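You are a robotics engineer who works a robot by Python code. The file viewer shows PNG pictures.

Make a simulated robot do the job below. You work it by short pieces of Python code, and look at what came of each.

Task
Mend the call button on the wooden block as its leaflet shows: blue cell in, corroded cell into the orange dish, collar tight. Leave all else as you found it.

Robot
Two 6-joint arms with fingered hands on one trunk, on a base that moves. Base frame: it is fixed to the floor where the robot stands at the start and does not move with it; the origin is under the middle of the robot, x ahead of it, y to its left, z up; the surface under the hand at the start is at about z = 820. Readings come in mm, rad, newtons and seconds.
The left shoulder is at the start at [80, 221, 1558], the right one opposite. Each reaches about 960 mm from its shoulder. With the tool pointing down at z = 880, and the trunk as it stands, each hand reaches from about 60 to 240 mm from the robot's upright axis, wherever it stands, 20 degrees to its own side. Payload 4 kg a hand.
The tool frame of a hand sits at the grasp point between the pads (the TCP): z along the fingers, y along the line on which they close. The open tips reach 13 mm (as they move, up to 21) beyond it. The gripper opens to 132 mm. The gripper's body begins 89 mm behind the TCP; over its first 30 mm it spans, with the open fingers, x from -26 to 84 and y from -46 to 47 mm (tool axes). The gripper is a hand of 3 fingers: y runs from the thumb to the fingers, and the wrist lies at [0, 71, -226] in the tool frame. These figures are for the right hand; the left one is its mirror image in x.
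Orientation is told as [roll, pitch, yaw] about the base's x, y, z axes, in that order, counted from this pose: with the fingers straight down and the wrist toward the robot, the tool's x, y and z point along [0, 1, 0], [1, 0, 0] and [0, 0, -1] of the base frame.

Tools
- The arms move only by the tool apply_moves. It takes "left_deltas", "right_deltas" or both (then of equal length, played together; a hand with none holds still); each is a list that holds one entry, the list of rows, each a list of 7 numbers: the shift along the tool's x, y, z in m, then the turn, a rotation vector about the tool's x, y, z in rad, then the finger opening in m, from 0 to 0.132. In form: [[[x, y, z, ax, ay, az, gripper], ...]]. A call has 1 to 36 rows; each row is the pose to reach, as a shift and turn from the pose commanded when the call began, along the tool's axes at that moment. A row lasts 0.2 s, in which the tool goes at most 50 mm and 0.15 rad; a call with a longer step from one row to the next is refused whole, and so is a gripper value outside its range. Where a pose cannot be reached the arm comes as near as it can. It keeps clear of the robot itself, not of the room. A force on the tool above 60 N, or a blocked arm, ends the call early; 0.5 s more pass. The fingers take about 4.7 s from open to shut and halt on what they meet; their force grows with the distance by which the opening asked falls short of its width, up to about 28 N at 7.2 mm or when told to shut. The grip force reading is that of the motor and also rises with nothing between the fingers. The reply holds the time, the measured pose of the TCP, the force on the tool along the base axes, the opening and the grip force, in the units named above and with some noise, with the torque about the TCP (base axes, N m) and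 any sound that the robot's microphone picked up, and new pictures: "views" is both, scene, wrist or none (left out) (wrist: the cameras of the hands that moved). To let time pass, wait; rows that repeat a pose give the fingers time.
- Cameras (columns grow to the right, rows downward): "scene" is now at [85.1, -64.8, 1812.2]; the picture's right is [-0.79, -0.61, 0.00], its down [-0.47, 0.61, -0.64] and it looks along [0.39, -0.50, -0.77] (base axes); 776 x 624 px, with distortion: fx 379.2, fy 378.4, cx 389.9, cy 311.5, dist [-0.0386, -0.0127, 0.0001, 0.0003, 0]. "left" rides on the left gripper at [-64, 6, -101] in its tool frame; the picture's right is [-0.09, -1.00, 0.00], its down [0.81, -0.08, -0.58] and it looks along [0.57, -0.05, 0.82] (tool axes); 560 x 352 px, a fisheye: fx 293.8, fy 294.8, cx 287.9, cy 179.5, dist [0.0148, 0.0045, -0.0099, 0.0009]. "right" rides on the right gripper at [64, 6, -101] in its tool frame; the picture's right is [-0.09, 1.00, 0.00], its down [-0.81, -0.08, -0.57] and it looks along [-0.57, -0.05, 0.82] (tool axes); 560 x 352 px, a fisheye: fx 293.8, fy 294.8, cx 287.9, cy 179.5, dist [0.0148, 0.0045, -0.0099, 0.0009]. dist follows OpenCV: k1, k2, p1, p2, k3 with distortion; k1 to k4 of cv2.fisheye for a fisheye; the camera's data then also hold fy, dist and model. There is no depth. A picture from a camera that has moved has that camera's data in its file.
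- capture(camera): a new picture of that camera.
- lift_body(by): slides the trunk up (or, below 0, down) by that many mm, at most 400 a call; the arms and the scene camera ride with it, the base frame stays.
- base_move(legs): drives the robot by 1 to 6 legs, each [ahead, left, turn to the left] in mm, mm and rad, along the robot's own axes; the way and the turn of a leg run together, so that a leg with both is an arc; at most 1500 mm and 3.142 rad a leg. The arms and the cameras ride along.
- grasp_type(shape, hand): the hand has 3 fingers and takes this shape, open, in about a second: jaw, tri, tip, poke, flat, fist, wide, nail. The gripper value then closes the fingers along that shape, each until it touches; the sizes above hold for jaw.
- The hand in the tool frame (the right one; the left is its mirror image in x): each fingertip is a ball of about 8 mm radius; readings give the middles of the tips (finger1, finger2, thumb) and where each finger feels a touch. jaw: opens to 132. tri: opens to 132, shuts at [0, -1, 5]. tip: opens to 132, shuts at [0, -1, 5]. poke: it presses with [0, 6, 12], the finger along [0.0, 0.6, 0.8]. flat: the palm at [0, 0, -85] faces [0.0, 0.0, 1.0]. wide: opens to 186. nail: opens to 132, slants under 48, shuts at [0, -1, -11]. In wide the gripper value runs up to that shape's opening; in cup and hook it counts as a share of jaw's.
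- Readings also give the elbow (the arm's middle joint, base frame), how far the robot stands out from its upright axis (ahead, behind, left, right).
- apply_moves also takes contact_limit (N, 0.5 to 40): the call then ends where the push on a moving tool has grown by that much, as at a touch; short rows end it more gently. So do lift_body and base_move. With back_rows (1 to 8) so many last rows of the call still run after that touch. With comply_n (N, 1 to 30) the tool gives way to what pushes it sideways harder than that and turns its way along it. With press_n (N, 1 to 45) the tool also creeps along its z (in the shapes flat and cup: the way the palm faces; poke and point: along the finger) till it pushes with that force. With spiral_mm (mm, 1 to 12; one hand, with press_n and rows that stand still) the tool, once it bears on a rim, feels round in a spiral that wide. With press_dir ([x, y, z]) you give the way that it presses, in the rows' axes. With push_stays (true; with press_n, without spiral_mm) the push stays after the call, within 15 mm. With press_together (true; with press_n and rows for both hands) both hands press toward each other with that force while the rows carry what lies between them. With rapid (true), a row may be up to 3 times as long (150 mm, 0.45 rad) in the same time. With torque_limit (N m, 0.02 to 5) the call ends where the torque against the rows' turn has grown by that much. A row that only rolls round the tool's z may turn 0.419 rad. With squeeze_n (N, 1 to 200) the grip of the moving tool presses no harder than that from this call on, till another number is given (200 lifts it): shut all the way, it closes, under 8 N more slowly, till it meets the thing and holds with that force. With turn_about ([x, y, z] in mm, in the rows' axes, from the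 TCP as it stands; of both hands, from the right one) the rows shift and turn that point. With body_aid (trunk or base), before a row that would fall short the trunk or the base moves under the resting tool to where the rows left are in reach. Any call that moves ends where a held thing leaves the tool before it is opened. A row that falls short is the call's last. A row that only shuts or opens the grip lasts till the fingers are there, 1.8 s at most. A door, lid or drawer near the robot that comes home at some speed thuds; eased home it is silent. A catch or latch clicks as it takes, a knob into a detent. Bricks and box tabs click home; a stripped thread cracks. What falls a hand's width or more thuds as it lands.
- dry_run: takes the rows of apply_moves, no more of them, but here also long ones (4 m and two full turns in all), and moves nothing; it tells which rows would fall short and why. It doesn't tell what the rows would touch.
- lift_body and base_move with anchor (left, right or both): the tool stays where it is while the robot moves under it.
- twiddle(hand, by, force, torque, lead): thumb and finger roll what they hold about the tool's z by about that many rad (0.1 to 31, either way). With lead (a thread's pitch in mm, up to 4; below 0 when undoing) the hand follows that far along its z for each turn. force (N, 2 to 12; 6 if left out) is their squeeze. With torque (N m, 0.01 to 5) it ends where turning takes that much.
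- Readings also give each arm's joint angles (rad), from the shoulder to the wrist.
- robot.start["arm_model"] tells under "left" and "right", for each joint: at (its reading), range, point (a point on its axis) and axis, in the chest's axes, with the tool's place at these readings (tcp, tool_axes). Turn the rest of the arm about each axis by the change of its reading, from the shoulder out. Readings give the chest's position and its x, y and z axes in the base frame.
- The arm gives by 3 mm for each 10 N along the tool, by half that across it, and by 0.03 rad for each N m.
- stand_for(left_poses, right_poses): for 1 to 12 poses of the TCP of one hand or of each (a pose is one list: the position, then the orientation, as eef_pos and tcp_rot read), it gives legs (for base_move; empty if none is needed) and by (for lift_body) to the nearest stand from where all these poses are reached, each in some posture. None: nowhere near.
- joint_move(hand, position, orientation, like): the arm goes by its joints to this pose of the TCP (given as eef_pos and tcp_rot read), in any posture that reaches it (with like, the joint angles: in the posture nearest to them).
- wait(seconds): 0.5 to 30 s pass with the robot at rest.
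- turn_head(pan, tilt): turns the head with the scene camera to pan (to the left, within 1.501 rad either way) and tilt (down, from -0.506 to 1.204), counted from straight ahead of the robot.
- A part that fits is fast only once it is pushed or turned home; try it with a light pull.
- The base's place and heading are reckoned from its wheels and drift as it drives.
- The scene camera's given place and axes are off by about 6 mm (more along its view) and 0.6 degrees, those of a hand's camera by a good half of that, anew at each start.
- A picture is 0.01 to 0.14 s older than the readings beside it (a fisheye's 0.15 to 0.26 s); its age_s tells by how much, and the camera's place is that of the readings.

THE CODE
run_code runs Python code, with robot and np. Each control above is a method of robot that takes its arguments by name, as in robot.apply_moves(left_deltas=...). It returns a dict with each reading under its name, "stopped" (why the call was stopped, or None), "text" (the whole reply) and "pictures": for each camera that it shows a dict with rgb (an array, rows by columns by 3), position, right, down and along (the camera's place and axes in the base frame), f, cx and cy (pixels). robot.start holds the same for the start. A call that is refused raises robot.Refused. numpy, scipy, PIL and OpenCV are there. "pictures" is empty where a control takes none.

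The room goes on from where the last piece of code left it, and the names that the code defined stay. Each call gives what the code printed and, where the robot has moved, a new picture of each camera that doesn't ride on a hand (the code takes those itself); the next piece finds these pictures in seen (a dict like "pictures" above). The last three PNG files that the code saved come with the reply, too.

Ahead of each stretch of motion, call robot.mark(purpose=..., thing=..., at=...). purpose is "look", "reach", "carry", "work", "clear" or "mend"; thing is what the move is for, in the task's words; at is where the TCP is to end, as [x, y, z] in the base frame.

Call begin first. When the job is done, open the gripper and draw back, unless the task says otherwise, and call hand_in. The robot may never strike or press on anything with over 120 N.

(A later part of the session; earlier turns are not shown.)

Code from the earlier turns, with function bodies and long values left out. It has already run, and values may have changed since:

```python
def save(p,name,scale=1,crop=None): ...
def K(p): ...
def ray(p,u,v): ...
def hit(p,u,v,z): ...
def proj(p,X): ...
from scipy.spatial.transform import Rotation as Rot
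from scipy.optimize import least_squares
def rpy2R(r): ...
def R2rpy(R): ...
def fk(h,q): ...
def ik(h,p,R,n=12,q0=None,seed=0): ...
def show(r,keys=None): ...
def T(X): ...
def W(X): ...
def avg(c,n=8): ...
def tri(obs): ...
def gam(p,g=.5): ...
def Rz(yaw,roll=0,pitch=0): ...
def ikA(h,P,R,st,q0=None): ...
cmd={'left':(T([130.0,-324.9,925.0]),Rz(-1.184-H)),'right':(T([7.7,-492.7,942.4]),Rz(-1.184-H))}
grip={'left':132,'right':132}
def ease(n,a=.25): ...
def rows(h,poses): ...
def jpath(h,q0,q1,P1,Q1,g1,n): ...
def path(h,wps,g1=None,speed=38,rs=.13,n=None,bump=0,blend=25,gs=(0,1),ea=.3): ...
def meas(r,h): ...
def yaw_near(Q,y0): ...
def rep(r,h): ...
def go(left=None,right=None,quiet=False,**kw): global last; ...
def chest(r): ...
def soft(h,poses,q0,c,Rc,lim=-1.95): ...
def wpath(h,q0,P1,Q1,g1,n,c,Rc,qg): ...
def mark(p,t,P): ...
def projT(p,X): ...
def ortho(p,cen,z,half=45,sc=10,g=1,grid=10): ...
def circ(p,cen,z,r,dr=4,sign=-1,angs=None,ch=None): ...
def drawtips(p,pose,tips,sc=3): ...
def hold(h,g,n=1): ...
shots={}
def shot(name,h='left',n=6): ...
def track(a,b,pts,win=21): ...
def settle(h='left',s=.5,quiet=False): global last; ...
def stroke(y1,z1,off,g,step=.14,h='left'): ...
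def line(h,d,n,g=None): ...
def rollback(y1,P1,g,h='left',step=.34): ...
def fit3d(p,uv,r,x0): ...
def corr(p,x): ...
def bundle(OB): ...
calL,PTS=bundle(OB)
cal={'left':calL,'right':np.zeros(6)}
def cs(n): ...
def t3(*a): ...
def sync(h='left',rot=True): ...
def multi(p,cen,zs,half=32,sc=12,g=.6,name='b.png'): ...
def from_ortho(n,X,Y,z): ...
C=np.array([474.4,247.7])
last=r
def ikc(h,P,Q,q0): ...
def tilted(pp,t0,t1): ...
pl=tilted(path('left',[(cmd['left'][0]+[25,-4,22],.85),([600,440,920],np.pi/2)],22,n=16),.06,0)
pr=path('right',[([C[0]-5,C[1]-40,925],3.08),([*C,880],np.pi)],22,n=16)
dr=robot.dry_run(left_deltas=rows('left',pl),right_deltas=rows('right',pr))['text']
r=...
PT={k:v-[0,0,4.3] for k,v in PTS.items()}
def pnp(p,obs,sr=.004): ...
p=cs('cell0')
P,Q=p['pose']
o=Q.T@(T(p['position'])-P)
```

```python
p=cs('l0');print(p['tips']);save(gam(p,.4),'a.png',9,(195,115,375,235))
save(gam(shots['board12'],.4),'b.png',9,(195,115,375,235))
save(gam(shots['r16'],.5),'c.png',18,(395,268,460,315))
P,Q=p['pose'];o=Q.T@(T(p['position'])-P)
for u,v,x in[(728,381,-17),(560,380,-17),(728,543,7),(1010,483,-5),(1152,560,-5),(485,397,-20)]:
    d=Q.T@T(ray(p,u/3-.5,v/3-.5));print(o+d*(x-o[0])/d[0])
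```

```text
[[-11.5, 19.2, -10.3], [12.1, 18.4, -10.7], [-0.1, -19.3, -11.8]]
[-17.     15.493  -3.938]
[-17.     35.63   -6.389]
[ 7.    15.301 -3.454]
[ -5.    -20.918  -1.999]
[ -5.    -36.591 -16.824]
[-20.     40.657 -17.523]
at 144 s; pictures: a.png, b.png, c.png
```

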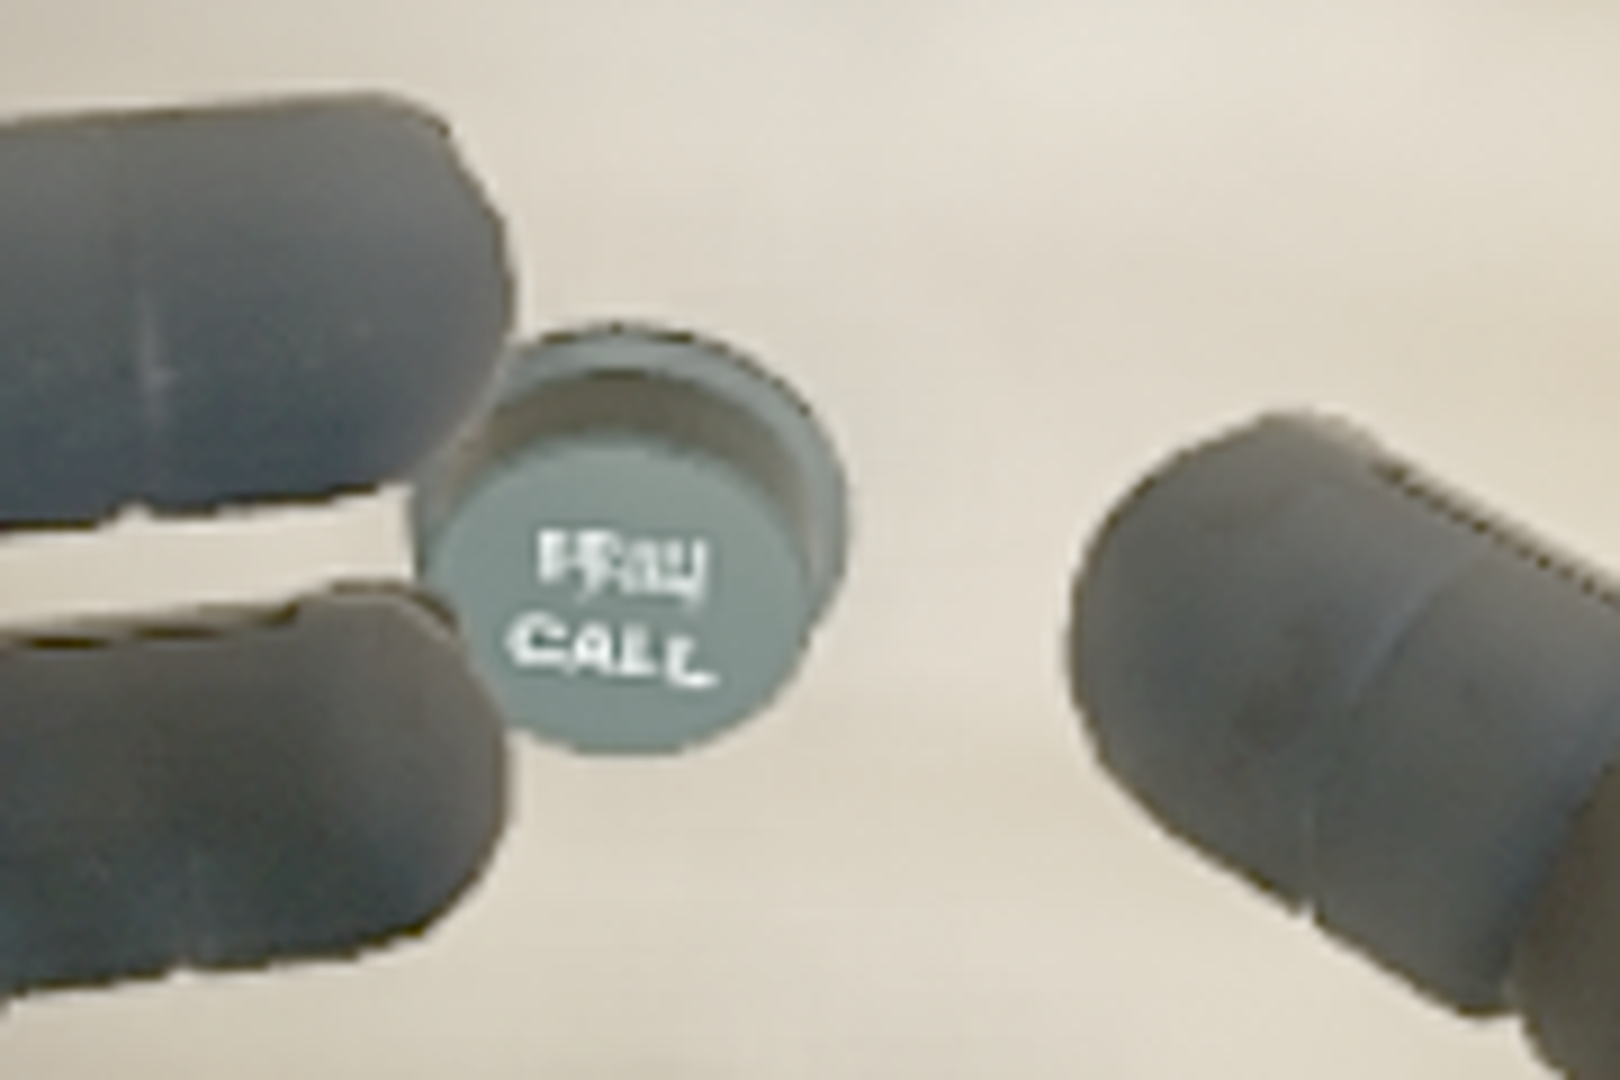

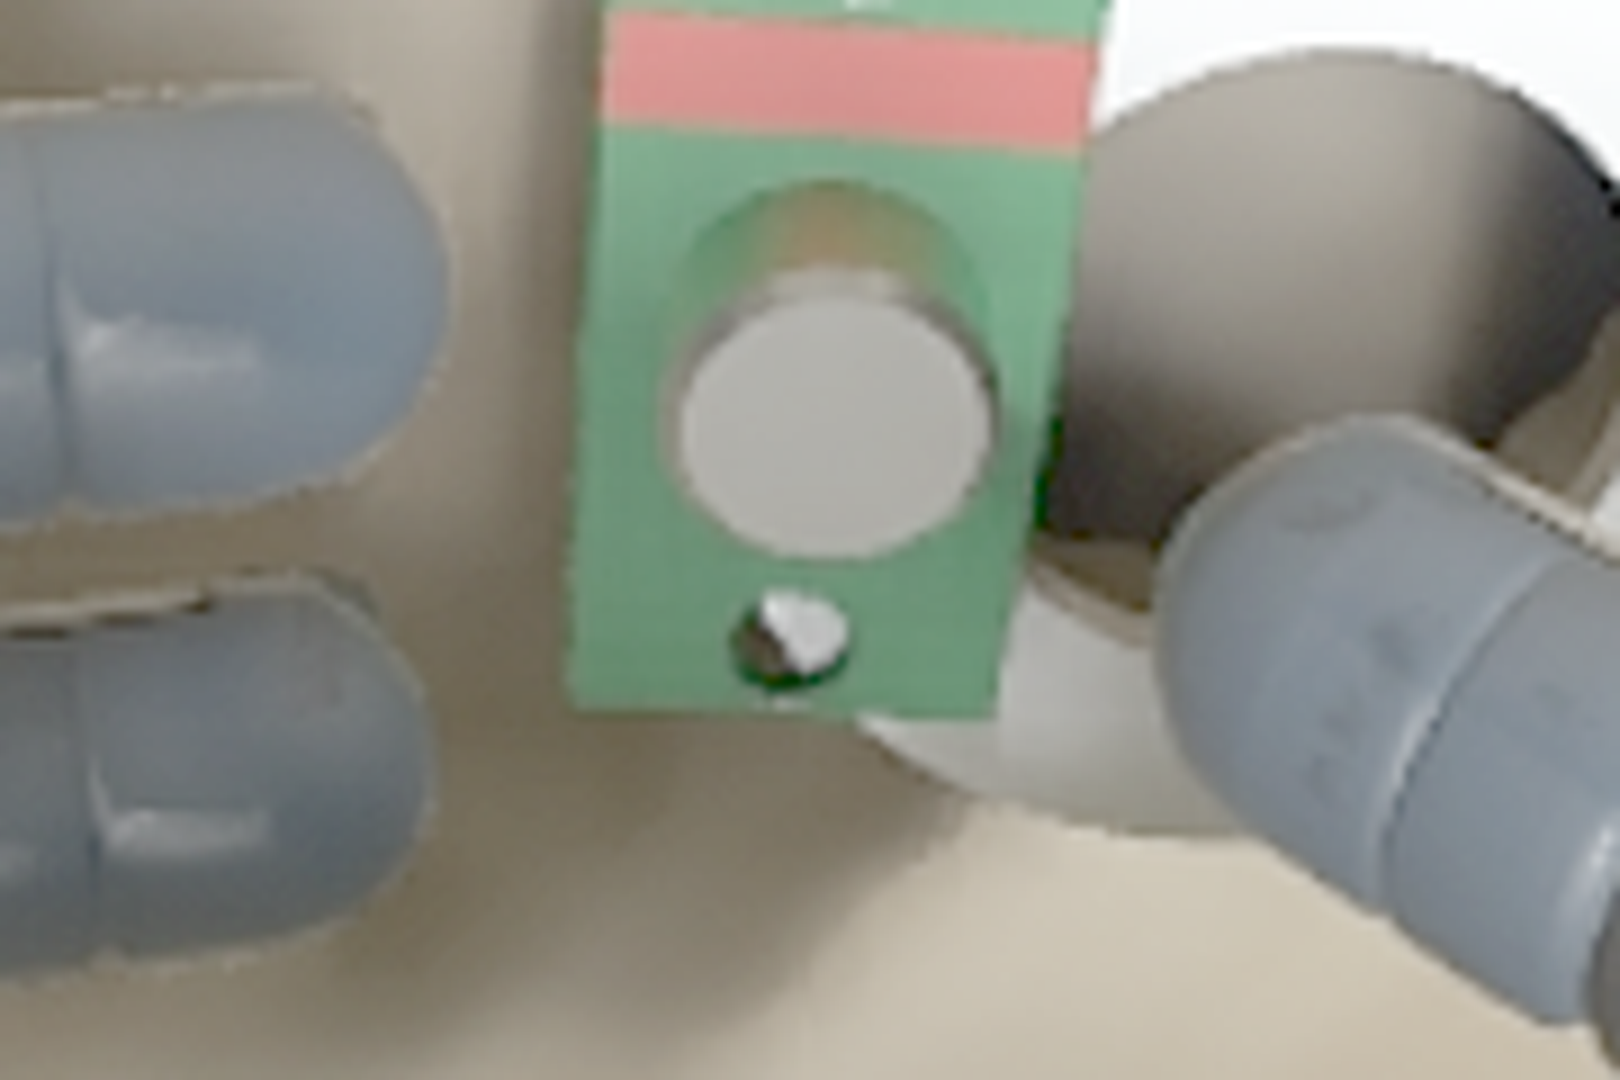

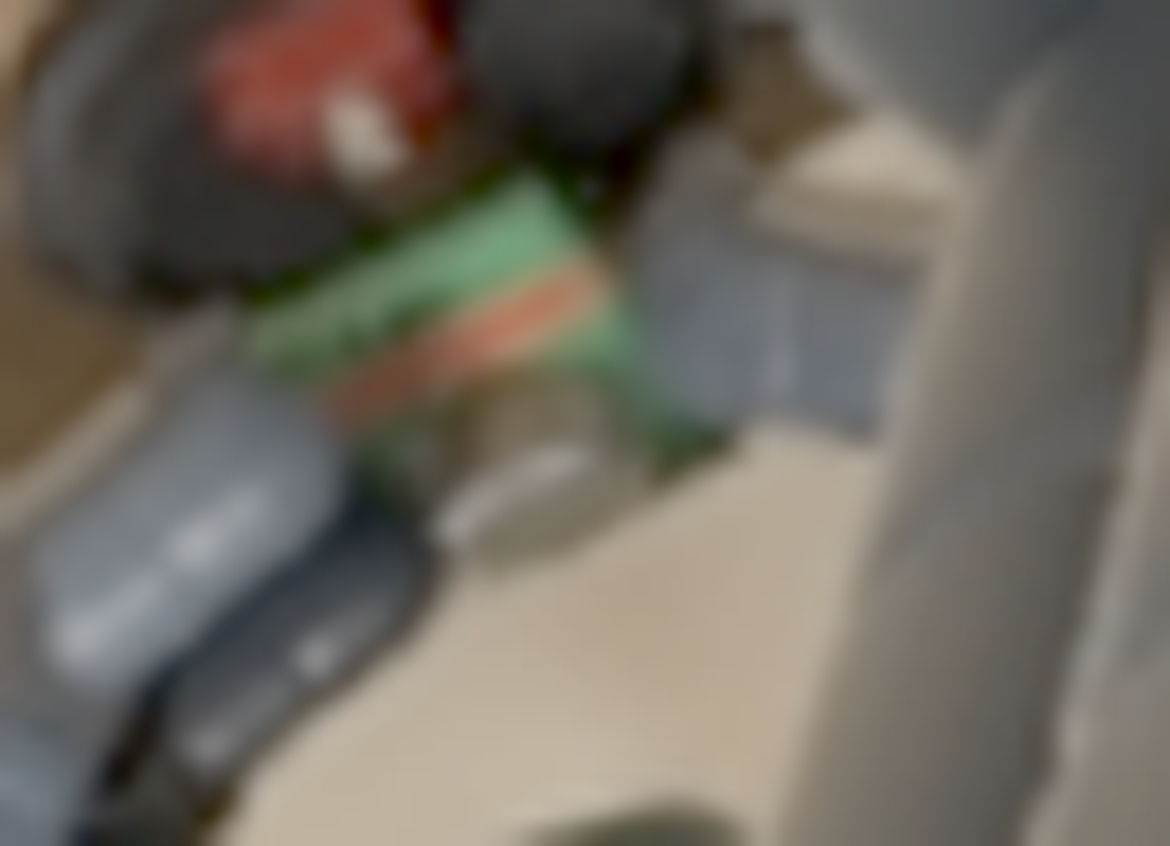

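```python
ZF,ZR,ZP,ZB=845.8,851.3,851.5,858.0
def sbox(X,c,h):
    d=np.abs(X-c)-h;return np.linalg.norm(np.maximum(d,0),axis=1)+np.minimum(d.max(1),0)
def sdf(X):
    X=np.atleast_2d(X);Xa=np.c_[abs(X[:,0]),abs(X[:,1]),X[:,2]];rr=np.hypot(X[:,0],X[:,1])
    return dict(floor=X[:,2]-ZF,rim=sbox(np.c_[rr,X[:,2]],[24.25,ZR-5],[1.25,5]),post=sbox(Xa,[6.75,12.15,ZP-5],[1.25,1.5,5]),
      block=sbox(Xa,[0,18.9,ZB-8],[7,3.6,8]),pin=sbox(Xa,[0,18.5,860],[2,2,4.5]))
def scell(X,cz=ZF+5.2): X=np.atleast_2d(X);return sbox(np.c_[np.hypot(X[:,0],X[:,2]-cz),X[:,1]],[0,0],[5.15,14])
def digit(x,y,thumb):
    s=-1 if thumb else 1; sl=np.radians(47 if thumb else 77); c=np.array([x,s*y,-12.2 if thumb else -11.])
    al=np.array([0,-s*np.sin(sl),np.cos(sl)]); bk=np.array([0,s*np.cos(sl),np.sin(sl)])
    ax=np.array([c-al*t for t in np.linspace(0,22,23)])
    nl=np.array([c+al*t+bk*(6.2+(8-t)*.2)+[w,0,0] for t in np.linspace(0,8,5) for w in np.linspace(-5,5,7)])
    return ax,nl
def clear(P,Q,x,y,thumb):
    ax,nl=digit(x,y,thumb);ax=ax@Q.T+P;nl=nl@Q.T+P;a=sdf(ax);b=sdf(nl)
    o={k:round(float(min(a[k].min()-7.75,b[k].min())),1) for k in a};o['cellB']=round(float(scell(ax).min()-7.75),1);o['cellN']=round(float(scell(nl).min()),1)
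    o['nz']=round(float(nl[np.argmin(scell(nl)),2]),1);o['cz']=round(float(ax[0,2]),1);return o
def grasp_pose(th,tb,ta,zc,dy=0,dx=0):
    Q=Rot.from_rotvec([0,ta,0]).as_matrix()@Rot.from_rotvec([tb,0,0]).as_matrix()@Rz(np.pi-th)
    return np.array([dx,dy,zc])-Q@np.array([6,0,-11.6]),Q
for th,tb,ta,zc in[(.42,.12,0,857),(.42,.16,-.03,857),(.42,.16,.03,856.5)]:
    P,Q=grasp_pose(th,tb,ta,zc);print('==',th,tb,ta,zc,P.round(1))
    for y in(25,21,17,13,11): print('A',y,clear(P,Q,12,y,False))
    for y in(25,21,17,13,11): print('T',y,clear(P,Q,0,y,True))
    for y in(25,23,21): print('B',y,clear(P,Q,-12,y,False))
```

```text
== 0.42 0.12 0 857 [  2.4   6.8 846.1]
A 25 {'floor': 2.5, 'rim': -2.1, 'post': 9.9, 'block': 12.9, 'pin': 18.3, 'cellB': 13.1, 'cellN': 12.3, 'nz': 849.4, 'cz': 857.0}
A 21 {'floor': 2.3, 'rim': -2.2, 'post': 7.4, 'block': 11.3, 'pin': 16.0, 'cellB': 9.5, 'cellN': 8.7, 'nz': 849.2, 'cz': 856.8}
A 17 {'floor': 2.1, 'rim': -1.3, 'post': 6.6, 'block': 9.9, 'pin': 14.1, 'cellB': 5.9, 'cellN': 5.1, 'nz': 849.0, 'cz': 856.6}
A 13 {'floor': 1.9, 'rim': -0.4, 'post': 5.0, 'block': 9.1, 'pin': 12.8, 'cellB': 2.4, 'cellN': 1.6, 'nz': 848.8, 'cz': 856.4}
A 11 {'floor': 1.8, 'rim': 0.0, 'post': 3.6, 'block': 7.6, 'pin': 11.0, 'cellB': 0.7, 'cellN': -0.0, 'nz': 848.7, 'cz': 856.3}
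T 25 {'floor': 0.8, 'rim': -2.0, 'post': 11.3, 'block': 13.3, 'pin': 18.3, 'cellB': 13.1, 'cellN': 17.0, 'nz': 846.6, 'cz': 857.0}
T 21 {'floor': 1.0, 'rim': -1.7, 'post': 8.8, 'block': 11.3, 'pin': 16.0, 'cellB': 9.6, 'cellN': 13.4, 'nz': 846.8, 'cz': 857.2}
T 17 {'floor': 1.2, 'rim': -0.2, 'post': 7.0, 'block': 9.9, 'pin': 14.1, 'cellB': 6.2, 'cellN': 9.8, 'nz': 847.0, 'cz': 857.4}
T 13 {'floor': 1.4, 'rim': 1.8, 'post': 6.0, 'block': 9.1, 'pin': 12.8, 'cellB': 2.9, 'cellN': 6.3, 'nz': 847.2, 'cz': 857.6}
T 11 {'floor': 1.5, 'rim': 3.4, 'post': 4.6, 'block': 7.6, 'pin': 11.0, 'cellB': 1.3, 'cellN': 4.5, 'nz': 847.3, 'cz': 857.7}
B 25 {'floor': 5.1, 'rim': -0.4, 'post': 7.6, 'block': 1.8, 'pin': 7.0, 'cellB': 10.0, 'cellN': 9.1, 'nz': 850.9, 'cz': 859.6}
B 23 {'floor': 5.1, 'rim': -0.3, 'post': 6.2, 'block': -0.2, 'pin': 5.0, 'cellB': 8.3, 'cellN': 7.3, 'nz': 850.9, 'cz': 859.5}
B 21 {'floor': 5.0, 'rim': -0.2, 'post': 5.1, 'block': -2.2, 'pin': 3.0, 'cellB': 6.6, 'cellN': 5.5, 'nz': 850.8, 'cz': 859.4}
== 0.42 0.16 -0.03 857 [  2.8   7.3 846.5]
A 25 {'floor': 1.8, 'rim': -2.6, 'post': 9.6, 'block': 12.6, 'pin': 18.3, 'cellB': 12.9, 'cellN': 12.1, 'nz': 849.2, 'cz': 856.4}
A 21 {'floor': 1.7, 'rim': -2.7, 'post': 7.0, 'block': 11.1, 'pin': 16.0, 'cellB': 9.3, 'cellN': 8.5, 'nz': 849.1, 'cz': 856.3}
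A 17 {'floor': 1.5, 'rim': -1.8, 'post': 6.2, 'block': 9.8, 'pin': 14.1, 'cellB': 5.8, 'cellN': 4.9, 'nz': 848.9, 'cz': 856.1}
A 13 {'floor': 1.4, 'rim': -0.9, 'post': 5.2, 'block': 9.1, 'pin': 12.8, 'cellB': 2.2, 'cellN': 1.4, 'nz': 848.8, 'cz': 856.0}
A 11 {'floor': 1.3, 'rim': -0.5, 'post': 3.8, 'block': 7.7, 'pin': 11.0, 'cellB': 0.5, 'cellN': -0.2, 'nz': 848.7, 'cz': 855.9}
T 25 {'floor': 1.2, 'rim': -1.4, 'post': 11.5, 'block': 13.3, 'pin': 18.3, 'cellB': 13.2, 'cellN': 17.3, 'nz': 847.0, 'cz': 857.6}
T 21 {'floor': 1.4, 'rim': -1.2, 'post': 9.0, 'block': 11.3, 'pin': 16.0, 'cellB': 9.7, 'cellN': 13.7, 'nz': 847.2, 'cz': 857.7}
T 17 {'floor': 1.5, 'rim': 0.4, 'post': 7.2, 'block': 9.8, 'pin': 14.1, 'cellB': 6.3, 'cellN': 10.0, 'nz': 847.3, 'cz': 857.9}
T 13 {'floor': 1.7, 'rim': 2.2, 'post': 6.2, 'block': 9.1, 'pin': 12.8, 'cellB': 3.0, 'cellN': 6.5, 'nz': 847.5, 'cz': 858.0}
T 11 {'floor': 1.7, 'rim': 3.5, 'post': 4.9, 'block': 7.7, 'pin': 11.0, 'cellB': 1.5, 'cellN': 4.7, 'nz': 847.5, 'cz': 858.1}
B 25 {'floor': 5.6, 'rim': 0.1, 'post': 7.7, 'block': 1.9, 'pin': 7.1, 'cellB': 10.2, 'cellN': 9.1, 'nz': 851.4, 'cz': 860.2}
B 23 {'floor': 5.5, 'rim': 0.2, 'post': 6.3, 'block': -0.0, 'pin': 5.1, 'cellB': 8.5, 'cellN': 7.3, 'nz': 851.3, 'cz': 860.1}
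B 21 {'floor': 5.5, 'rim': 0.2, 'post': 5.3, 'block': -2.0, 'pin': 3.1, 'cellB': 6.8, 'cellN': 5.6, 'nz': 851.3, 'cz': 860.0}
== 0.42 0.16 0.03 856.5 [  2.1   7.3 845.9]
A 25 {'floor': 2.6, 'rim': -1.6, 'post': 10.0, 'block': 12.9, 'pin': 18.3, 'cellB': 13.2, 'cellN': 12.5, 'nz': 849.8, 'cz': 857.4}
A 21 {'floor': 2.3, 'rim': -1.9, 'post': 7.4, 'block': 11.3, 'pin': 16.0, 'cellB': 9.5, 'cellN': 8.9, 'nz': 849.4, 'cz': 857.0}
A 17 {'floor': 1.9, 'rim': -1.1, 'post': 6.4, 'block': 9.9, 'pin': 14.1, 'cellB': 5.9, 'cellN': 5.4, 'nz': 849.0, 'cz': 856.7}
A 13 {'floor': 1.5, 'rim': -0.2, 'post': 5.5, 'block': 9.1, 'pin': 12.8, 'cellB': 2.4, 'cellN': 1.9, 'nz': 848.6, 'cz': 856.3}
A 11 {'floor': 1.3, 'rim': 0.3, 'post': 4.0, 'block': 7.7, 'pin': 11.1, 'cellB': 0.6, 'cellN': 0.3, 'nz': 848.5, 'cz': 856.1}
T 25 {'floor': -0.6, 'rim': -3.5, 'post': 10.9, 'block': 13.3, 'pin': 18.3, 'cellB': 12.8, 'cellN': 17.0, 'nz': 845.2, 'cz': 855.6}
T 21 {'floor': -0.2, 'rim': -3.0, 'post': 8.4, 'block': 11.3, 'pin': 16.0, 'cellB': 9.3, 'cellN': 13.4, 'nz': 845.6, 'cz': 856.0}
T 17 {'floor': 0.1, 'rim': -0.7, 'post': 6.6, 'block': 9.9, 'pin': 14.1, 'cellB': 5.8, 'cellN': 9.9, 'nz': 845.9, 'cz': 856.3}
T 13 {'floor': 0.5, 'rim': 1.7, 'post': 5.6, 'block': 9.1, 'pin': 12.8, 'cellB': 2.5, 'cellN': 6.3, 'nz': 846.3, 'cz': 856.7}
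T 11 {'floor': 0.7, 'rim': 3.3, 'post': 4.3, 'block': 7.7, 'pin': 11.1, 'cellB': 0.9, 'cellN': 4.6, 'nz': 846.5, 'cz': 856.9}
B 25 {'floor': 5.8, 'rim': 0.3, 'post': 7.9, 'block': 1.8, 'pin': 6.9, 'cellB': 10.2, 'cellN': 9.4, 'nz': 851.6, 'cz': 860.6}
B 23 {'floor': 5.6, 'rim': 0.4, 'post': 6.4, 'block': -0.1, 'pin': 4.9, 'cellB': 8.5, 'cellN': 7.5, 'nz': 851.4, 'cz': 860.4}
B 21 {'floor': 5.5, 'rim': 0.4, 'post': 5.3, 'block': -2.0, 'pin': 2.9, 'cellB': 6.8, 'cellN': 5.8, 'nz': 851.3, 'cz': 860.2}
at 144 s; pictures: none, as the robot has not moved
```

```python
from scipy.spatial.transform import Slerp
def seg(h,P1,Q1,g1,n,start=None,ea=.3):
    P0,Q0,g0=start if start is not None else (*cmd[h],grip[h]); sl=Slerp([0,1],Rot.from_matrix([Q0,Q1]))
    return [(P0+(np.array(P1)-P0)*s,sl(min(s,1)).as_matrix(),g0+(g1-g0)*s) for s in (ease(n,ea) if ea else np.arange(1,n+1)/n)]
C=np.array([474.7,247.5])
Pg,Qg=grasp_pose(.36,.14,.015,857,dy=1);Pg=Pg+np.r_[C,0];print(Pg,R2rpy(Qg))
cmd['right']=(np.array([474.6,248.6,880.9]),Rz(3.14,-.002,-.003))
mark('reach','corroded cell',Pg)
pp=seg('right',Pg+[0,0,18],Qg,33,4,ea=0);pp+=[(Pg+[0,0,dz],Qg,33) for dz in(13,9,6,4,3)]
r=go(right=pp,contact_limit=3)
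settle('right');q=shot('cell1','right',10);p=cs('cell1');drawtips(p,p['pose'],p['tips']).crop((400,150,1400,850)).save('a.png')
print(circ(p,C,845.5,30,dr=2,sign=1,angs=np.r_[np.linspace(-2.6,-.7,30)])[:3])
multi(p,C,(851.5,857),half=30,sc=13,g=.45)
```

```text
[476.653 255.679 846.267] [-0.126 -0.063  2.785]
right t 146.6 P [476.8 255.  850.9] rpy [-0.125 -0.059  2.786] F [-0.3 -1.1  1.2] M [-0.03 -0.03 -0.03] gap 33.4 gf 0.0 stop stopped in row 9 (right hand): the force on the tool changed by as much as was asked; the commanded pose now lies on the row's line, as far along as the tool got
    right_touch : [None, None, [5.4, -24.3, -1.0]]
    right joints allow a turn about the tool's z of : [5.061, -0.873]
    stopped in row 9 (right hand) : the force on the tool changed by as much as was asked; the commanded pose now lies on the row's line, as far along as the tool got
rest right [477.1 254.9 851.2] [-0.127 -0.057  2.789] Fm [ 0.4 -0.4  2.4] M [-0.03 -0.07 -0.03] gap 32.7 gf 0.1 [[12.3, 24.5, -11.1], [-11.6, 24.7, -11.0], [0.5, -24.8, -12.0]] [('right_touch', [None, None, [4.8, -25.0, -1.2]])]
(array([474.19, 245.27]), np.float64(29.23), 0.07)
at 147 s; pictures: scene, a.png, b.png
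```

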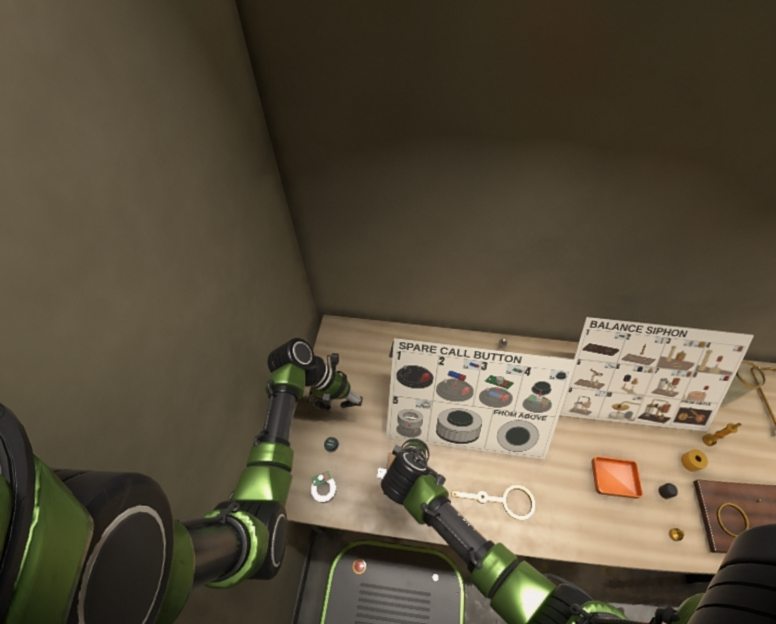

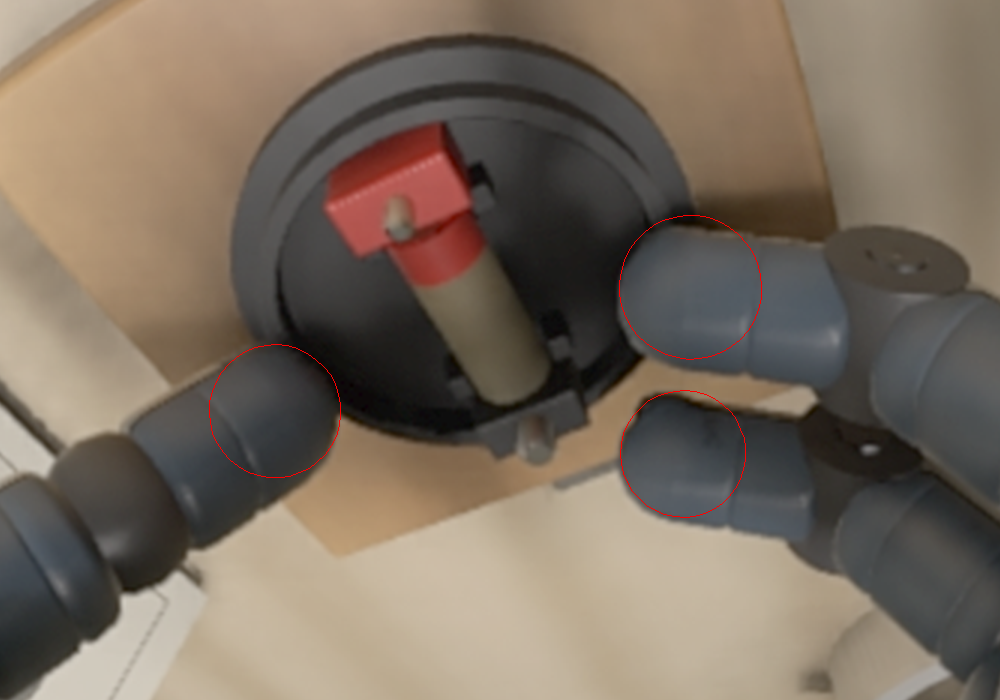

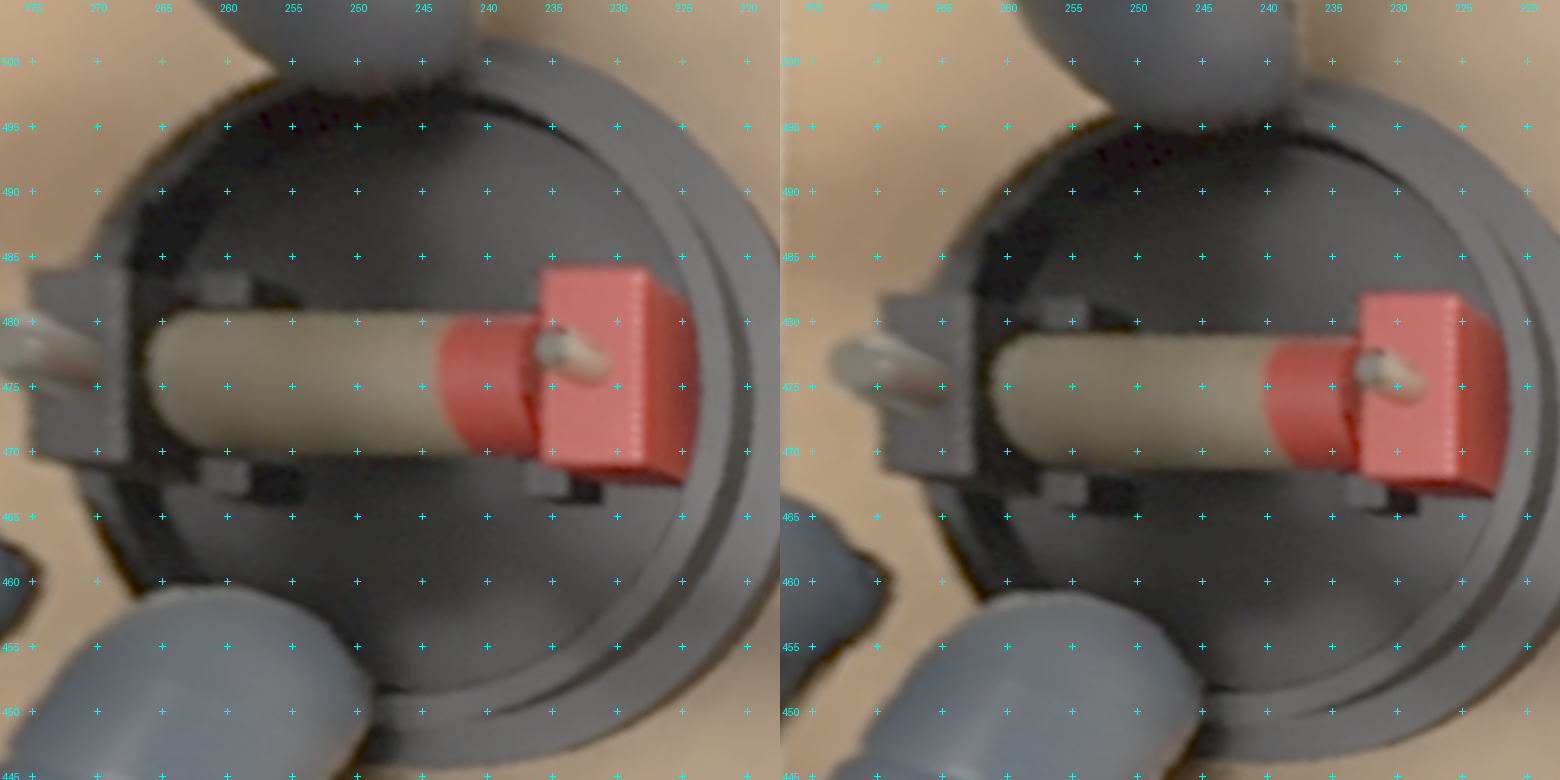

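```python
def touches(h):
    P,Q=meas(last,h)
    print('tips',[(P+Q@t-np.r_[C,0]).round(1) for t in last[h+'_fingertips']]);print('touch',[None if t is None else (P+Q@t-np.r_[C,0]).round(1) for t in last.get(h+'_touch',[])])
cmd['right']=(np.array([477.0,255.0,850.5]),Qg)
P=cmd['right'][0]
r=go(right=[(P+[0,.3,1.5],Qg,33),(P+[0,.5,1.5],Qg,28),(P+[0,.5,1.2],Qg,23),(P+[0,.5,.5],Qg,18),(P+[0,.5,-.5],Qg,14),(P+[0,.5,-1.5],Qg,14),(P+[0,.5,-2.5],Qg,14)],squeeze_n=5)
settle('right');touches('right');q=shot('cell2','right',10);p=cs('cell2');drawtips(p,p['pose'],p['tips']).crop((400,150,1400,850)).save('a.png')
```

```text
right t 149.8 P [475.6 256.1 851. ] rpy [-0.129 -0.062  2.787] F [-3.   0.   7.1] M [0.09 0.02 0.04] gap 14.0 gf 0.1 stop None
    right_touch : [None, [-7.8, 8.8, -5.0], None]
    right joints allow a turn about the tool's z of : [5.061, -0.873]
rest right [476.9 256.3 851.6] [-0.131 -0.062  2.787] Fm [-3.4 -0.2  8.1] M [0.12 0.03 0.02] gap 13.4 gf 0.1 [[12.5, 14.9, -11.1], [-12.3, 13.4, -11.9], [0.4, -16.1, -11.6]] [('right_touch', [None, [-7.2, 8.7, -5.8], None])]
tips [array([-16. ,   0.8, 861.9]), array([ -5.8,  23.2, 865.8]), array([ 17.3,   1.2, 862. ])]
touch [None, array([ -3.3,  17.7, 858.8]), None]
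at 150 s; pictures: scene, a.png
```

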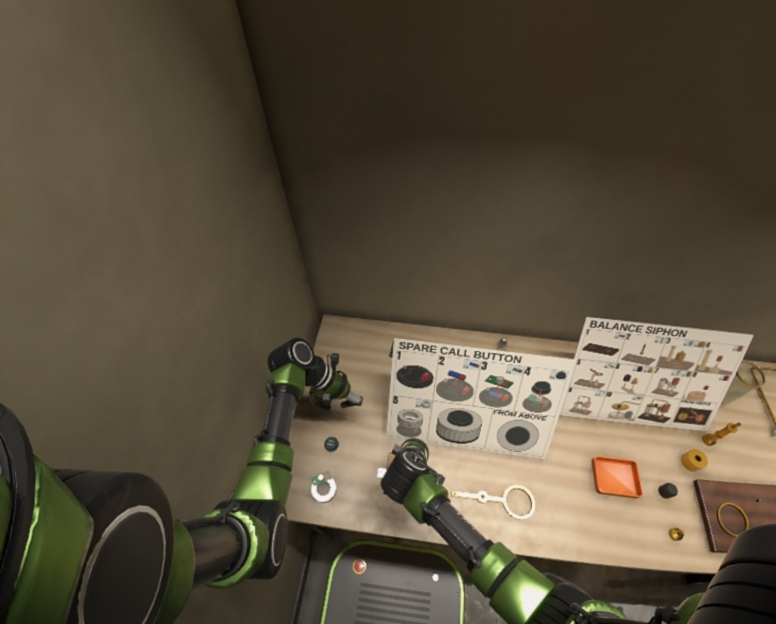

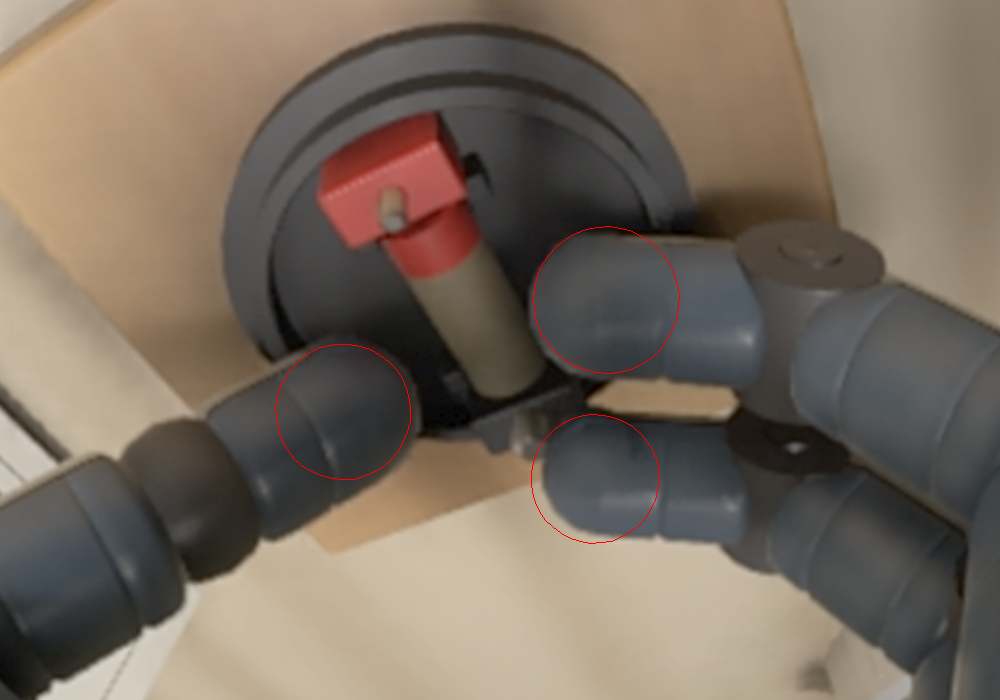

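```python
ZR=851.0;ZB=858.5
def digit(x,y,thumb):
    s=-1 if thumb else 1; sl=np.radians(47 if thumb else 77); c=np.array([x,s*y,-11.9 if thumb else -11.1])
    al=np.array([0,-s*np.sin(sl),np.cos(sl)])
    ax=np.array([c-al*t for t in np.linspace(0,22,23)])
    e=c+(np.array([0,-s*.3,10.6]) if thumb else np.array([0,-s*5.2,8.0])); b=c+(np.array([0,s*5.3,5.7]) if thumb else np.array([0,s*1.7,7.6]))
    nl=np.array([b+(e-b)*t+[w,0,0] for t in np.linspace(0,1,5) for w in np.linspace(-5,5,7)])
    return ax,nl
for nm,zc,dx,yA,yT,yB in[('open',859.3,-2.5,21,21.5,21),('mid',858,-1,16,16.5,21.5),('fin',856.8,0,11,9.5,22.5)]:
    P,Q=grasp_pose(.36,.13,0,zc,dy=1,dx=dx);print(nm,(P+np.r_[C,0]).round(1))
    print(' A',clear(P,Q,12,yA,False));print(' T',clear(P,Q,0,yT,True));print(' B',clear(P,Q,-12,yB,False))
```

```text
open [474.3 255.6 848.5]
 A {'floor': 4.5, 'rim': -0.4, 'post': 10.4, 'block': 13.6, 'pin': 18.4, 'cellB': 12.7, 'cellN': 12.5, 'nz': 851.5, 'cz': 859.0}
 T {'floor': 2.4, 'rim': 0.0, 'post': 9.4, 'block': 11.4, 'pin': 15.8, 'cellB': 8.5, 'cellN': 12.8, 'nz': 848.2, 'cz': 859.3}
 B {'floor': 7.4, 'rim': 2.2, 'post': 7.8, 'block': 2.1, 'pin': 6.8, 'cellB': 10.2, 'cellN': 9.6, 'nz': 853.2, 'cz': 861.9}
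mid [475.8 255.6 847.2]
 A {'floor': 2.9, 'rim': -0.2, 'post': 6.7, 'block': 10.3, 'pin': 14.5, 'cellB': 6.3, 'cellN': 6.4, 'nz': 849.9, 'cz': 857.5}
 T {'floor': 1.4, 'rim': 1.0, 'post': 7.0, 'block': 9.6, 'pin': 13.7, 'cellB': 5.2, 'cellN': 9.9, 'nz': 847.2, 'cz': 858.3}
 B {'floor': 6.1, 'rim': 0.9, 'post': 7.2, 'block': 0.8, 'pin': 5.9, 'cellB': 9.1, 'cellN': 8.8, 'nz': 851.9, 'cz': 860.7}
fin [476.8 255.6 846. ]
 A {'floor': 1.5, 'rim': 0.1, 'post': 4.1, 'block': 7.9, 'pin': 11.2, 'cellB': 0.5, 'cellN': 1.1, 'nz': 848.5, 'cz': 856.1}
 T {'floor': 0.5, 'rim': 4.2, 'post': 2.2, 'block': 5.0, 'pin': 8.3, 'cellB': -0.2, 'cellN': 5.0, 'nz': 846.3, 'cz': 857.4}
 B {'floor': 4.9, 'rim': -0.3, 'post': 7.5, 'block': 0.6, 'pin': 6.0, 'cellB': 8.9, 'cellN': 9.0, 'nz': 850.7, 'cz': 859.5}
at 150 s; pictures: none, as the robot has not moved
```

```python
Qg=grasp_pose(.36,.13,0,857)[1]
mark('mend','corroded cell',[474.3,255.6,848.7])
P=cmd['right'][0]
r=go(right=[(np.array([477,255.5,852.3]),Qg,14),(np.array([476,255.5,852.5]),Qg,20),(np.array([474.3,255.5,852.3]),Qg,25),(np.array([474.3,255.5,851]),Qg,25),(np.array([474.3,255.5,849.6]),Qg,25),(np.array([474.3,255.5,848.4]),Qg,25)])
settle('right');touches('right');q=shot('cell3','right',10);p=cs('cell3');drawtips(p,p['pose'],p['tips']).crop((400,150,1400,850)).save('a.png')
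```

```text
right t 152.0 P [473.7 255.9 848.8] rpy [-0.122 -0.041  2.783] F [-0.3 -1.   1.3] M [ 0.01  0.04 -0.03] gap 24.1 gf 0.1 stop None
    right_touch : [[16.1, 18.8, -2.8], None, None]
    right joints allow a turn about the tool's z of : [5.236, -0.873]
rest right [473.6 255.9 848.7] [-0.123 -0.042  2.784] Fm [-0.2 -0.   1. ] M [-0.02 -0.   -0.02] gap 24.1 gf 0.0 [[12.2, 19.3, -11.0], [-12.2, 20.7, -10.2], [-0.3, -21.3, -11.0]] [('right_touch', [[16.5, 18.8, -3.8], None, None])]
tips [array([-23.5,   2.4, 858.9]), array([-16.2,  25.7, 861.2]), array([ 18.9,  -0.2, 858.7])]
touch [array([-24.5,  -0.8, 851.2]), None, None]
at 153 s; pictures: scene, a.png
```

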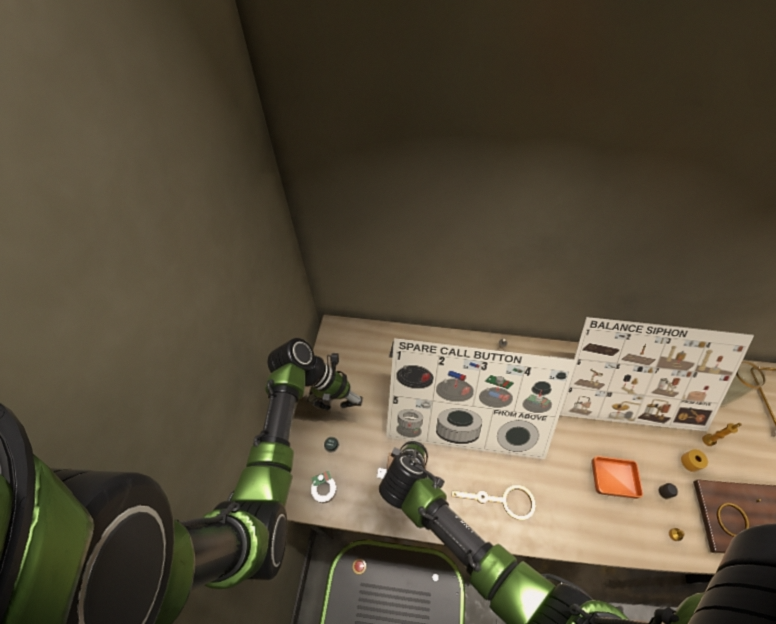

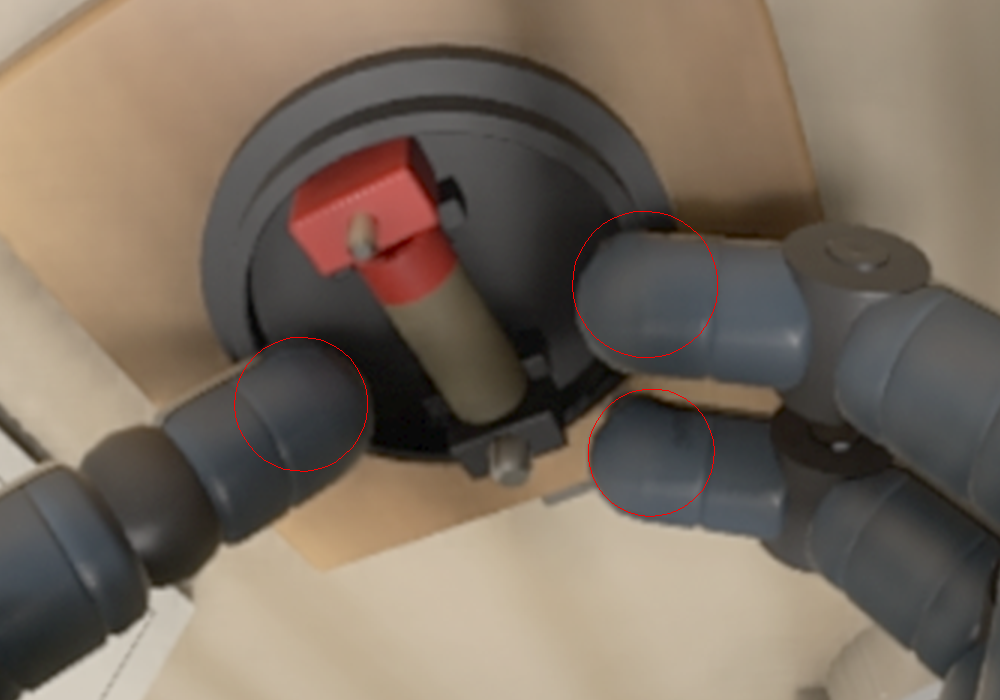

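```python
mark('reach','corroded cell',[476.8,255.6,846.3])
r=go(right=[(np.array([476.7,255.5,848.7]),Qg,25),(np.array([476.8,255.5,848.6]),Qg,21),(np.array([476.8,255.5,848.2]),Qg,16),(np.array([476.8,255.5,847.6]),Qg,12),(np.array([476.8,255.5,847.]),Qg,12)],squeeze_n=5)
settle('right');touches('right');q=shot('cell4','right',10);p=cs('cell4');drawtips(p,p['pose'],p['tips']).crop((400,150,1400,850)).save('a.png')
```

```text
right t 159.1 P [477.1 255.6 849.6] rpy [-0.126 -0.042  2.782] F [-3.3  1.7  3.9] M [0.03 0.05 0.04] gap 19.0 gf 4.9 stop None
    right_touch : [None, [-10.0, 14.3, -6.7], None]
    right joints allow a turn about the tool's z of : [5.061, -0.873]
rest right [477.3 255.5 849.6] [-0.125 -0.043  2.784] Fm [-3.9  1.4  4.6] M [0.06 0.01 0.03] gap 19.0 gf 4.6 [[12.3, 16.5, -12.0], [-12.1, 18.7, -11.6], [-0.3, -15.8, -13.1]] [('right_touch', [None, [-9.4, 14.2, -5.5], None])]
tips [array([-17.3,   0.8, 860.7]), array([-10.7,  24.3, 863.4]), array([ 17.4,   1.1, 861.9])]
touch [None, array([ -7.4,  21. , 856.8]), None]
at 161 s; pictures: scene, a.png
```

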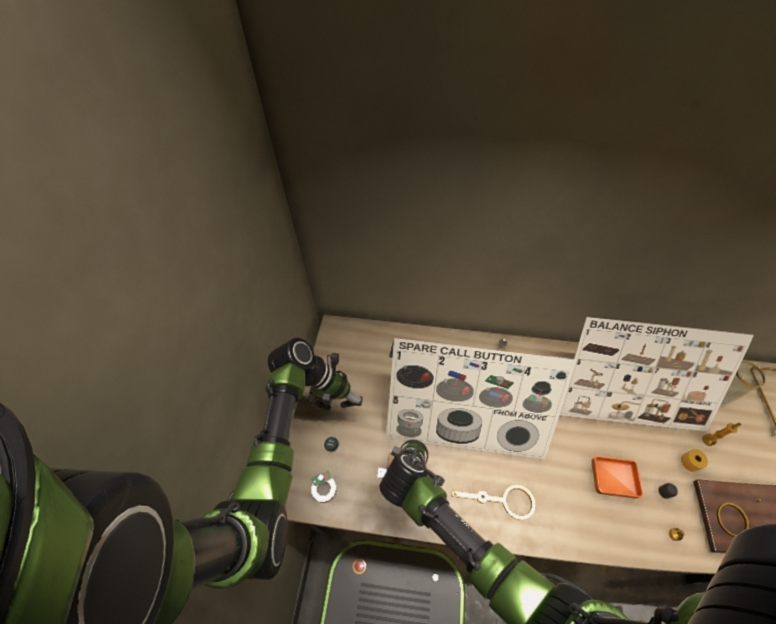

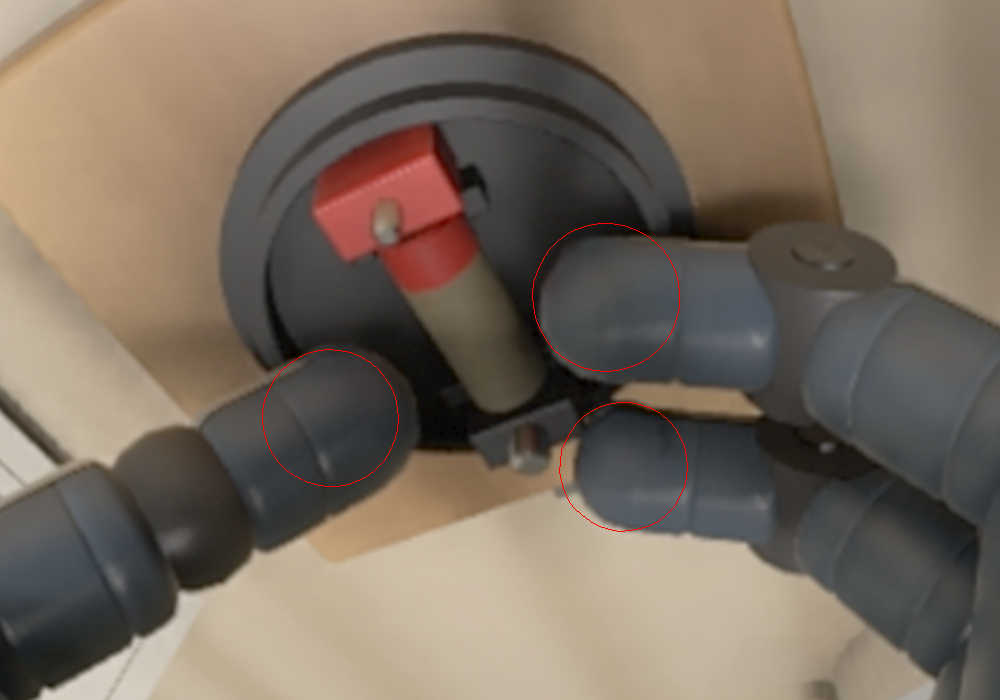

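```python
TH=.26
for nm,tb,zc,dx,yA,yT,yB in[('open',.03,859.3,-.5,20,20.3,20),('fin',.13,857,0,10.5,10,18.5)]:
    P,Q=grasp_pose(TH,tb,0,zc,dy=1.5,dx=dx);print(nm,(P+np.r_[C,0]).round(1))
    print(' A',clear(P,Q,12,yA,False));print(' T',clear(P,Q,0,yT,True));print(' B',clear(P,Q,-12,yB,False))
def G(tb,zc,dx,g,th=None,dy=1.5,ta=0):
    P,Q=grasp_pose(TH if th is None else th,tb,ta,zc,dy=dy,dx=dx);return (P+np.r_[C,0]+[0,-.3,0],Q,g)
mark('mend','corroded cell',G(.13,857,0,0)[0])
r=go(right=[(cmd['right'][0]+[-.5,0,2],Qg,24),G(.08,860.2,-.5,24,.31),G(.03,859.6,-.5,24),G(.03,858.9,-.5,24)],squeeze_n=200)
touches('right')
r=go(right=[G(.03,858.9,0,19),G(.07,858.1,.8,14),G(.11,857.3,1.2,11)])
settle('right');touches('right');q=shot('cell5','right',10);p=cs('cell5');drawtips(p,p['pose'],p['tips']).crop((400,150,1400,850)).save('a.png')
```

```text
open [475.7 255.1 847.9]
 A {'floor': 4.8, 'rim': 0.1, 'post': 9.3, 'block': 12.6, 'pin': 17.1, 'cellB': 9.8, 'cellN': 9.9, 'nz': 850.9, 'cz': 858.8}
 T {'floor': 3.1, 'rim': -0.6, 'post': 9.6, 'block': 11.3, 'pin': 15.8, 'cellB': 9.5, 'cellN': 14.1, 'nz': 848.9, 'cz': 859.6}
 B {'floor': 5.5, 'rim': 0.4, 'post': 5.6, 'block': 0.7, 'pin': 5.9, 'cellB': 8.1, 'cellN': 7.5, 'nz': 851.3, 'cz': 859.5}
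fin [476.2 256.3 846.2]
 A {'floor': 1.6, 'rim': 0.1, 'post': 3.1, 'block': 6.8, 'pin': 10.1, 'cellB': -0.1, 'cellN': 0.7, 'nz': 848.6, 'cz': 856.1}
 T {'floor': 0.8, 'rim': 3.6, 'post': 1.5, 'block': 3.7, 'pin': 7.2, 'cellB': 0.2, 'cellN': 5.4, 'nz': 846.6, 'cz': 857.7}
 B {'floor': 4.8, 'rim': -0.0, 'post': 5.0, 'block': -1.4, 'pin': 3.9, 'cellB': 6.4, 'cellN': 6.2, 'nz': 850.6, 'cz': 859.4}
right t 162.5 P [476.3 253.9 847.4] rpy [-0.027 -0.007  2.88 ] F [-1.4 -0.6  0.1] M [ 0.04 -0.01 -0.01] gap 23.4 gf 0.1 stop None
    right_touch : [None, [-12.0, 15.0, -4.4], [-5.5, -19.5, -1.9]]
    right joints allow a turn about the tool's z of : [5.236, -0.873]
tips [array([-20.5,  -0.2, 858. ]), array([-14.4,  23. , 857.4]), array([ 20.7,   0.4, 859. ])]
touch [None, array([ -9.8,  21.7, 852.2]), array([ 21.8,   6.6, 849.3])]
right t 164.0 P [475.3 255.9 848.4] rpy [-0.106 -0.018  2.888] F [-7.3  1.2  2.4] M [ 0.   -0.04  0.12] gap 11.8 gf 5.6 stop None
    right_touch : [[6.5, 3.3, -6.9], [-11.3, 11.5, -8.6], [4.8, -5.3, -6.3]]
    right joints allow a turn about the tool's z of : [5.236, -0.873]
rest right [475.7 255.7 847.5] [-0.105 -0.023  2.886] Fm [-6.8  0.4  2.6] M [ 0.01 -0.02  0.07] gap 11.9 gf 0.0 [[11.4, 13.7, -11.2], [-11.9, 17.6, -9.8], [0.5, -14.3, -11.3]] [('right_touch', [None, [-11.6, 12.7, -8.1], None])]
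tips [array([-15.2,  -0.5, 857.8]), array([-13. ,  23.1, 858.9]), array([ 14.7,   2.9, 858.4])]
touch [None, array([ -8.4,  21.7, 857.1]), None]
at 164 s; pictures: scene, a.png
```

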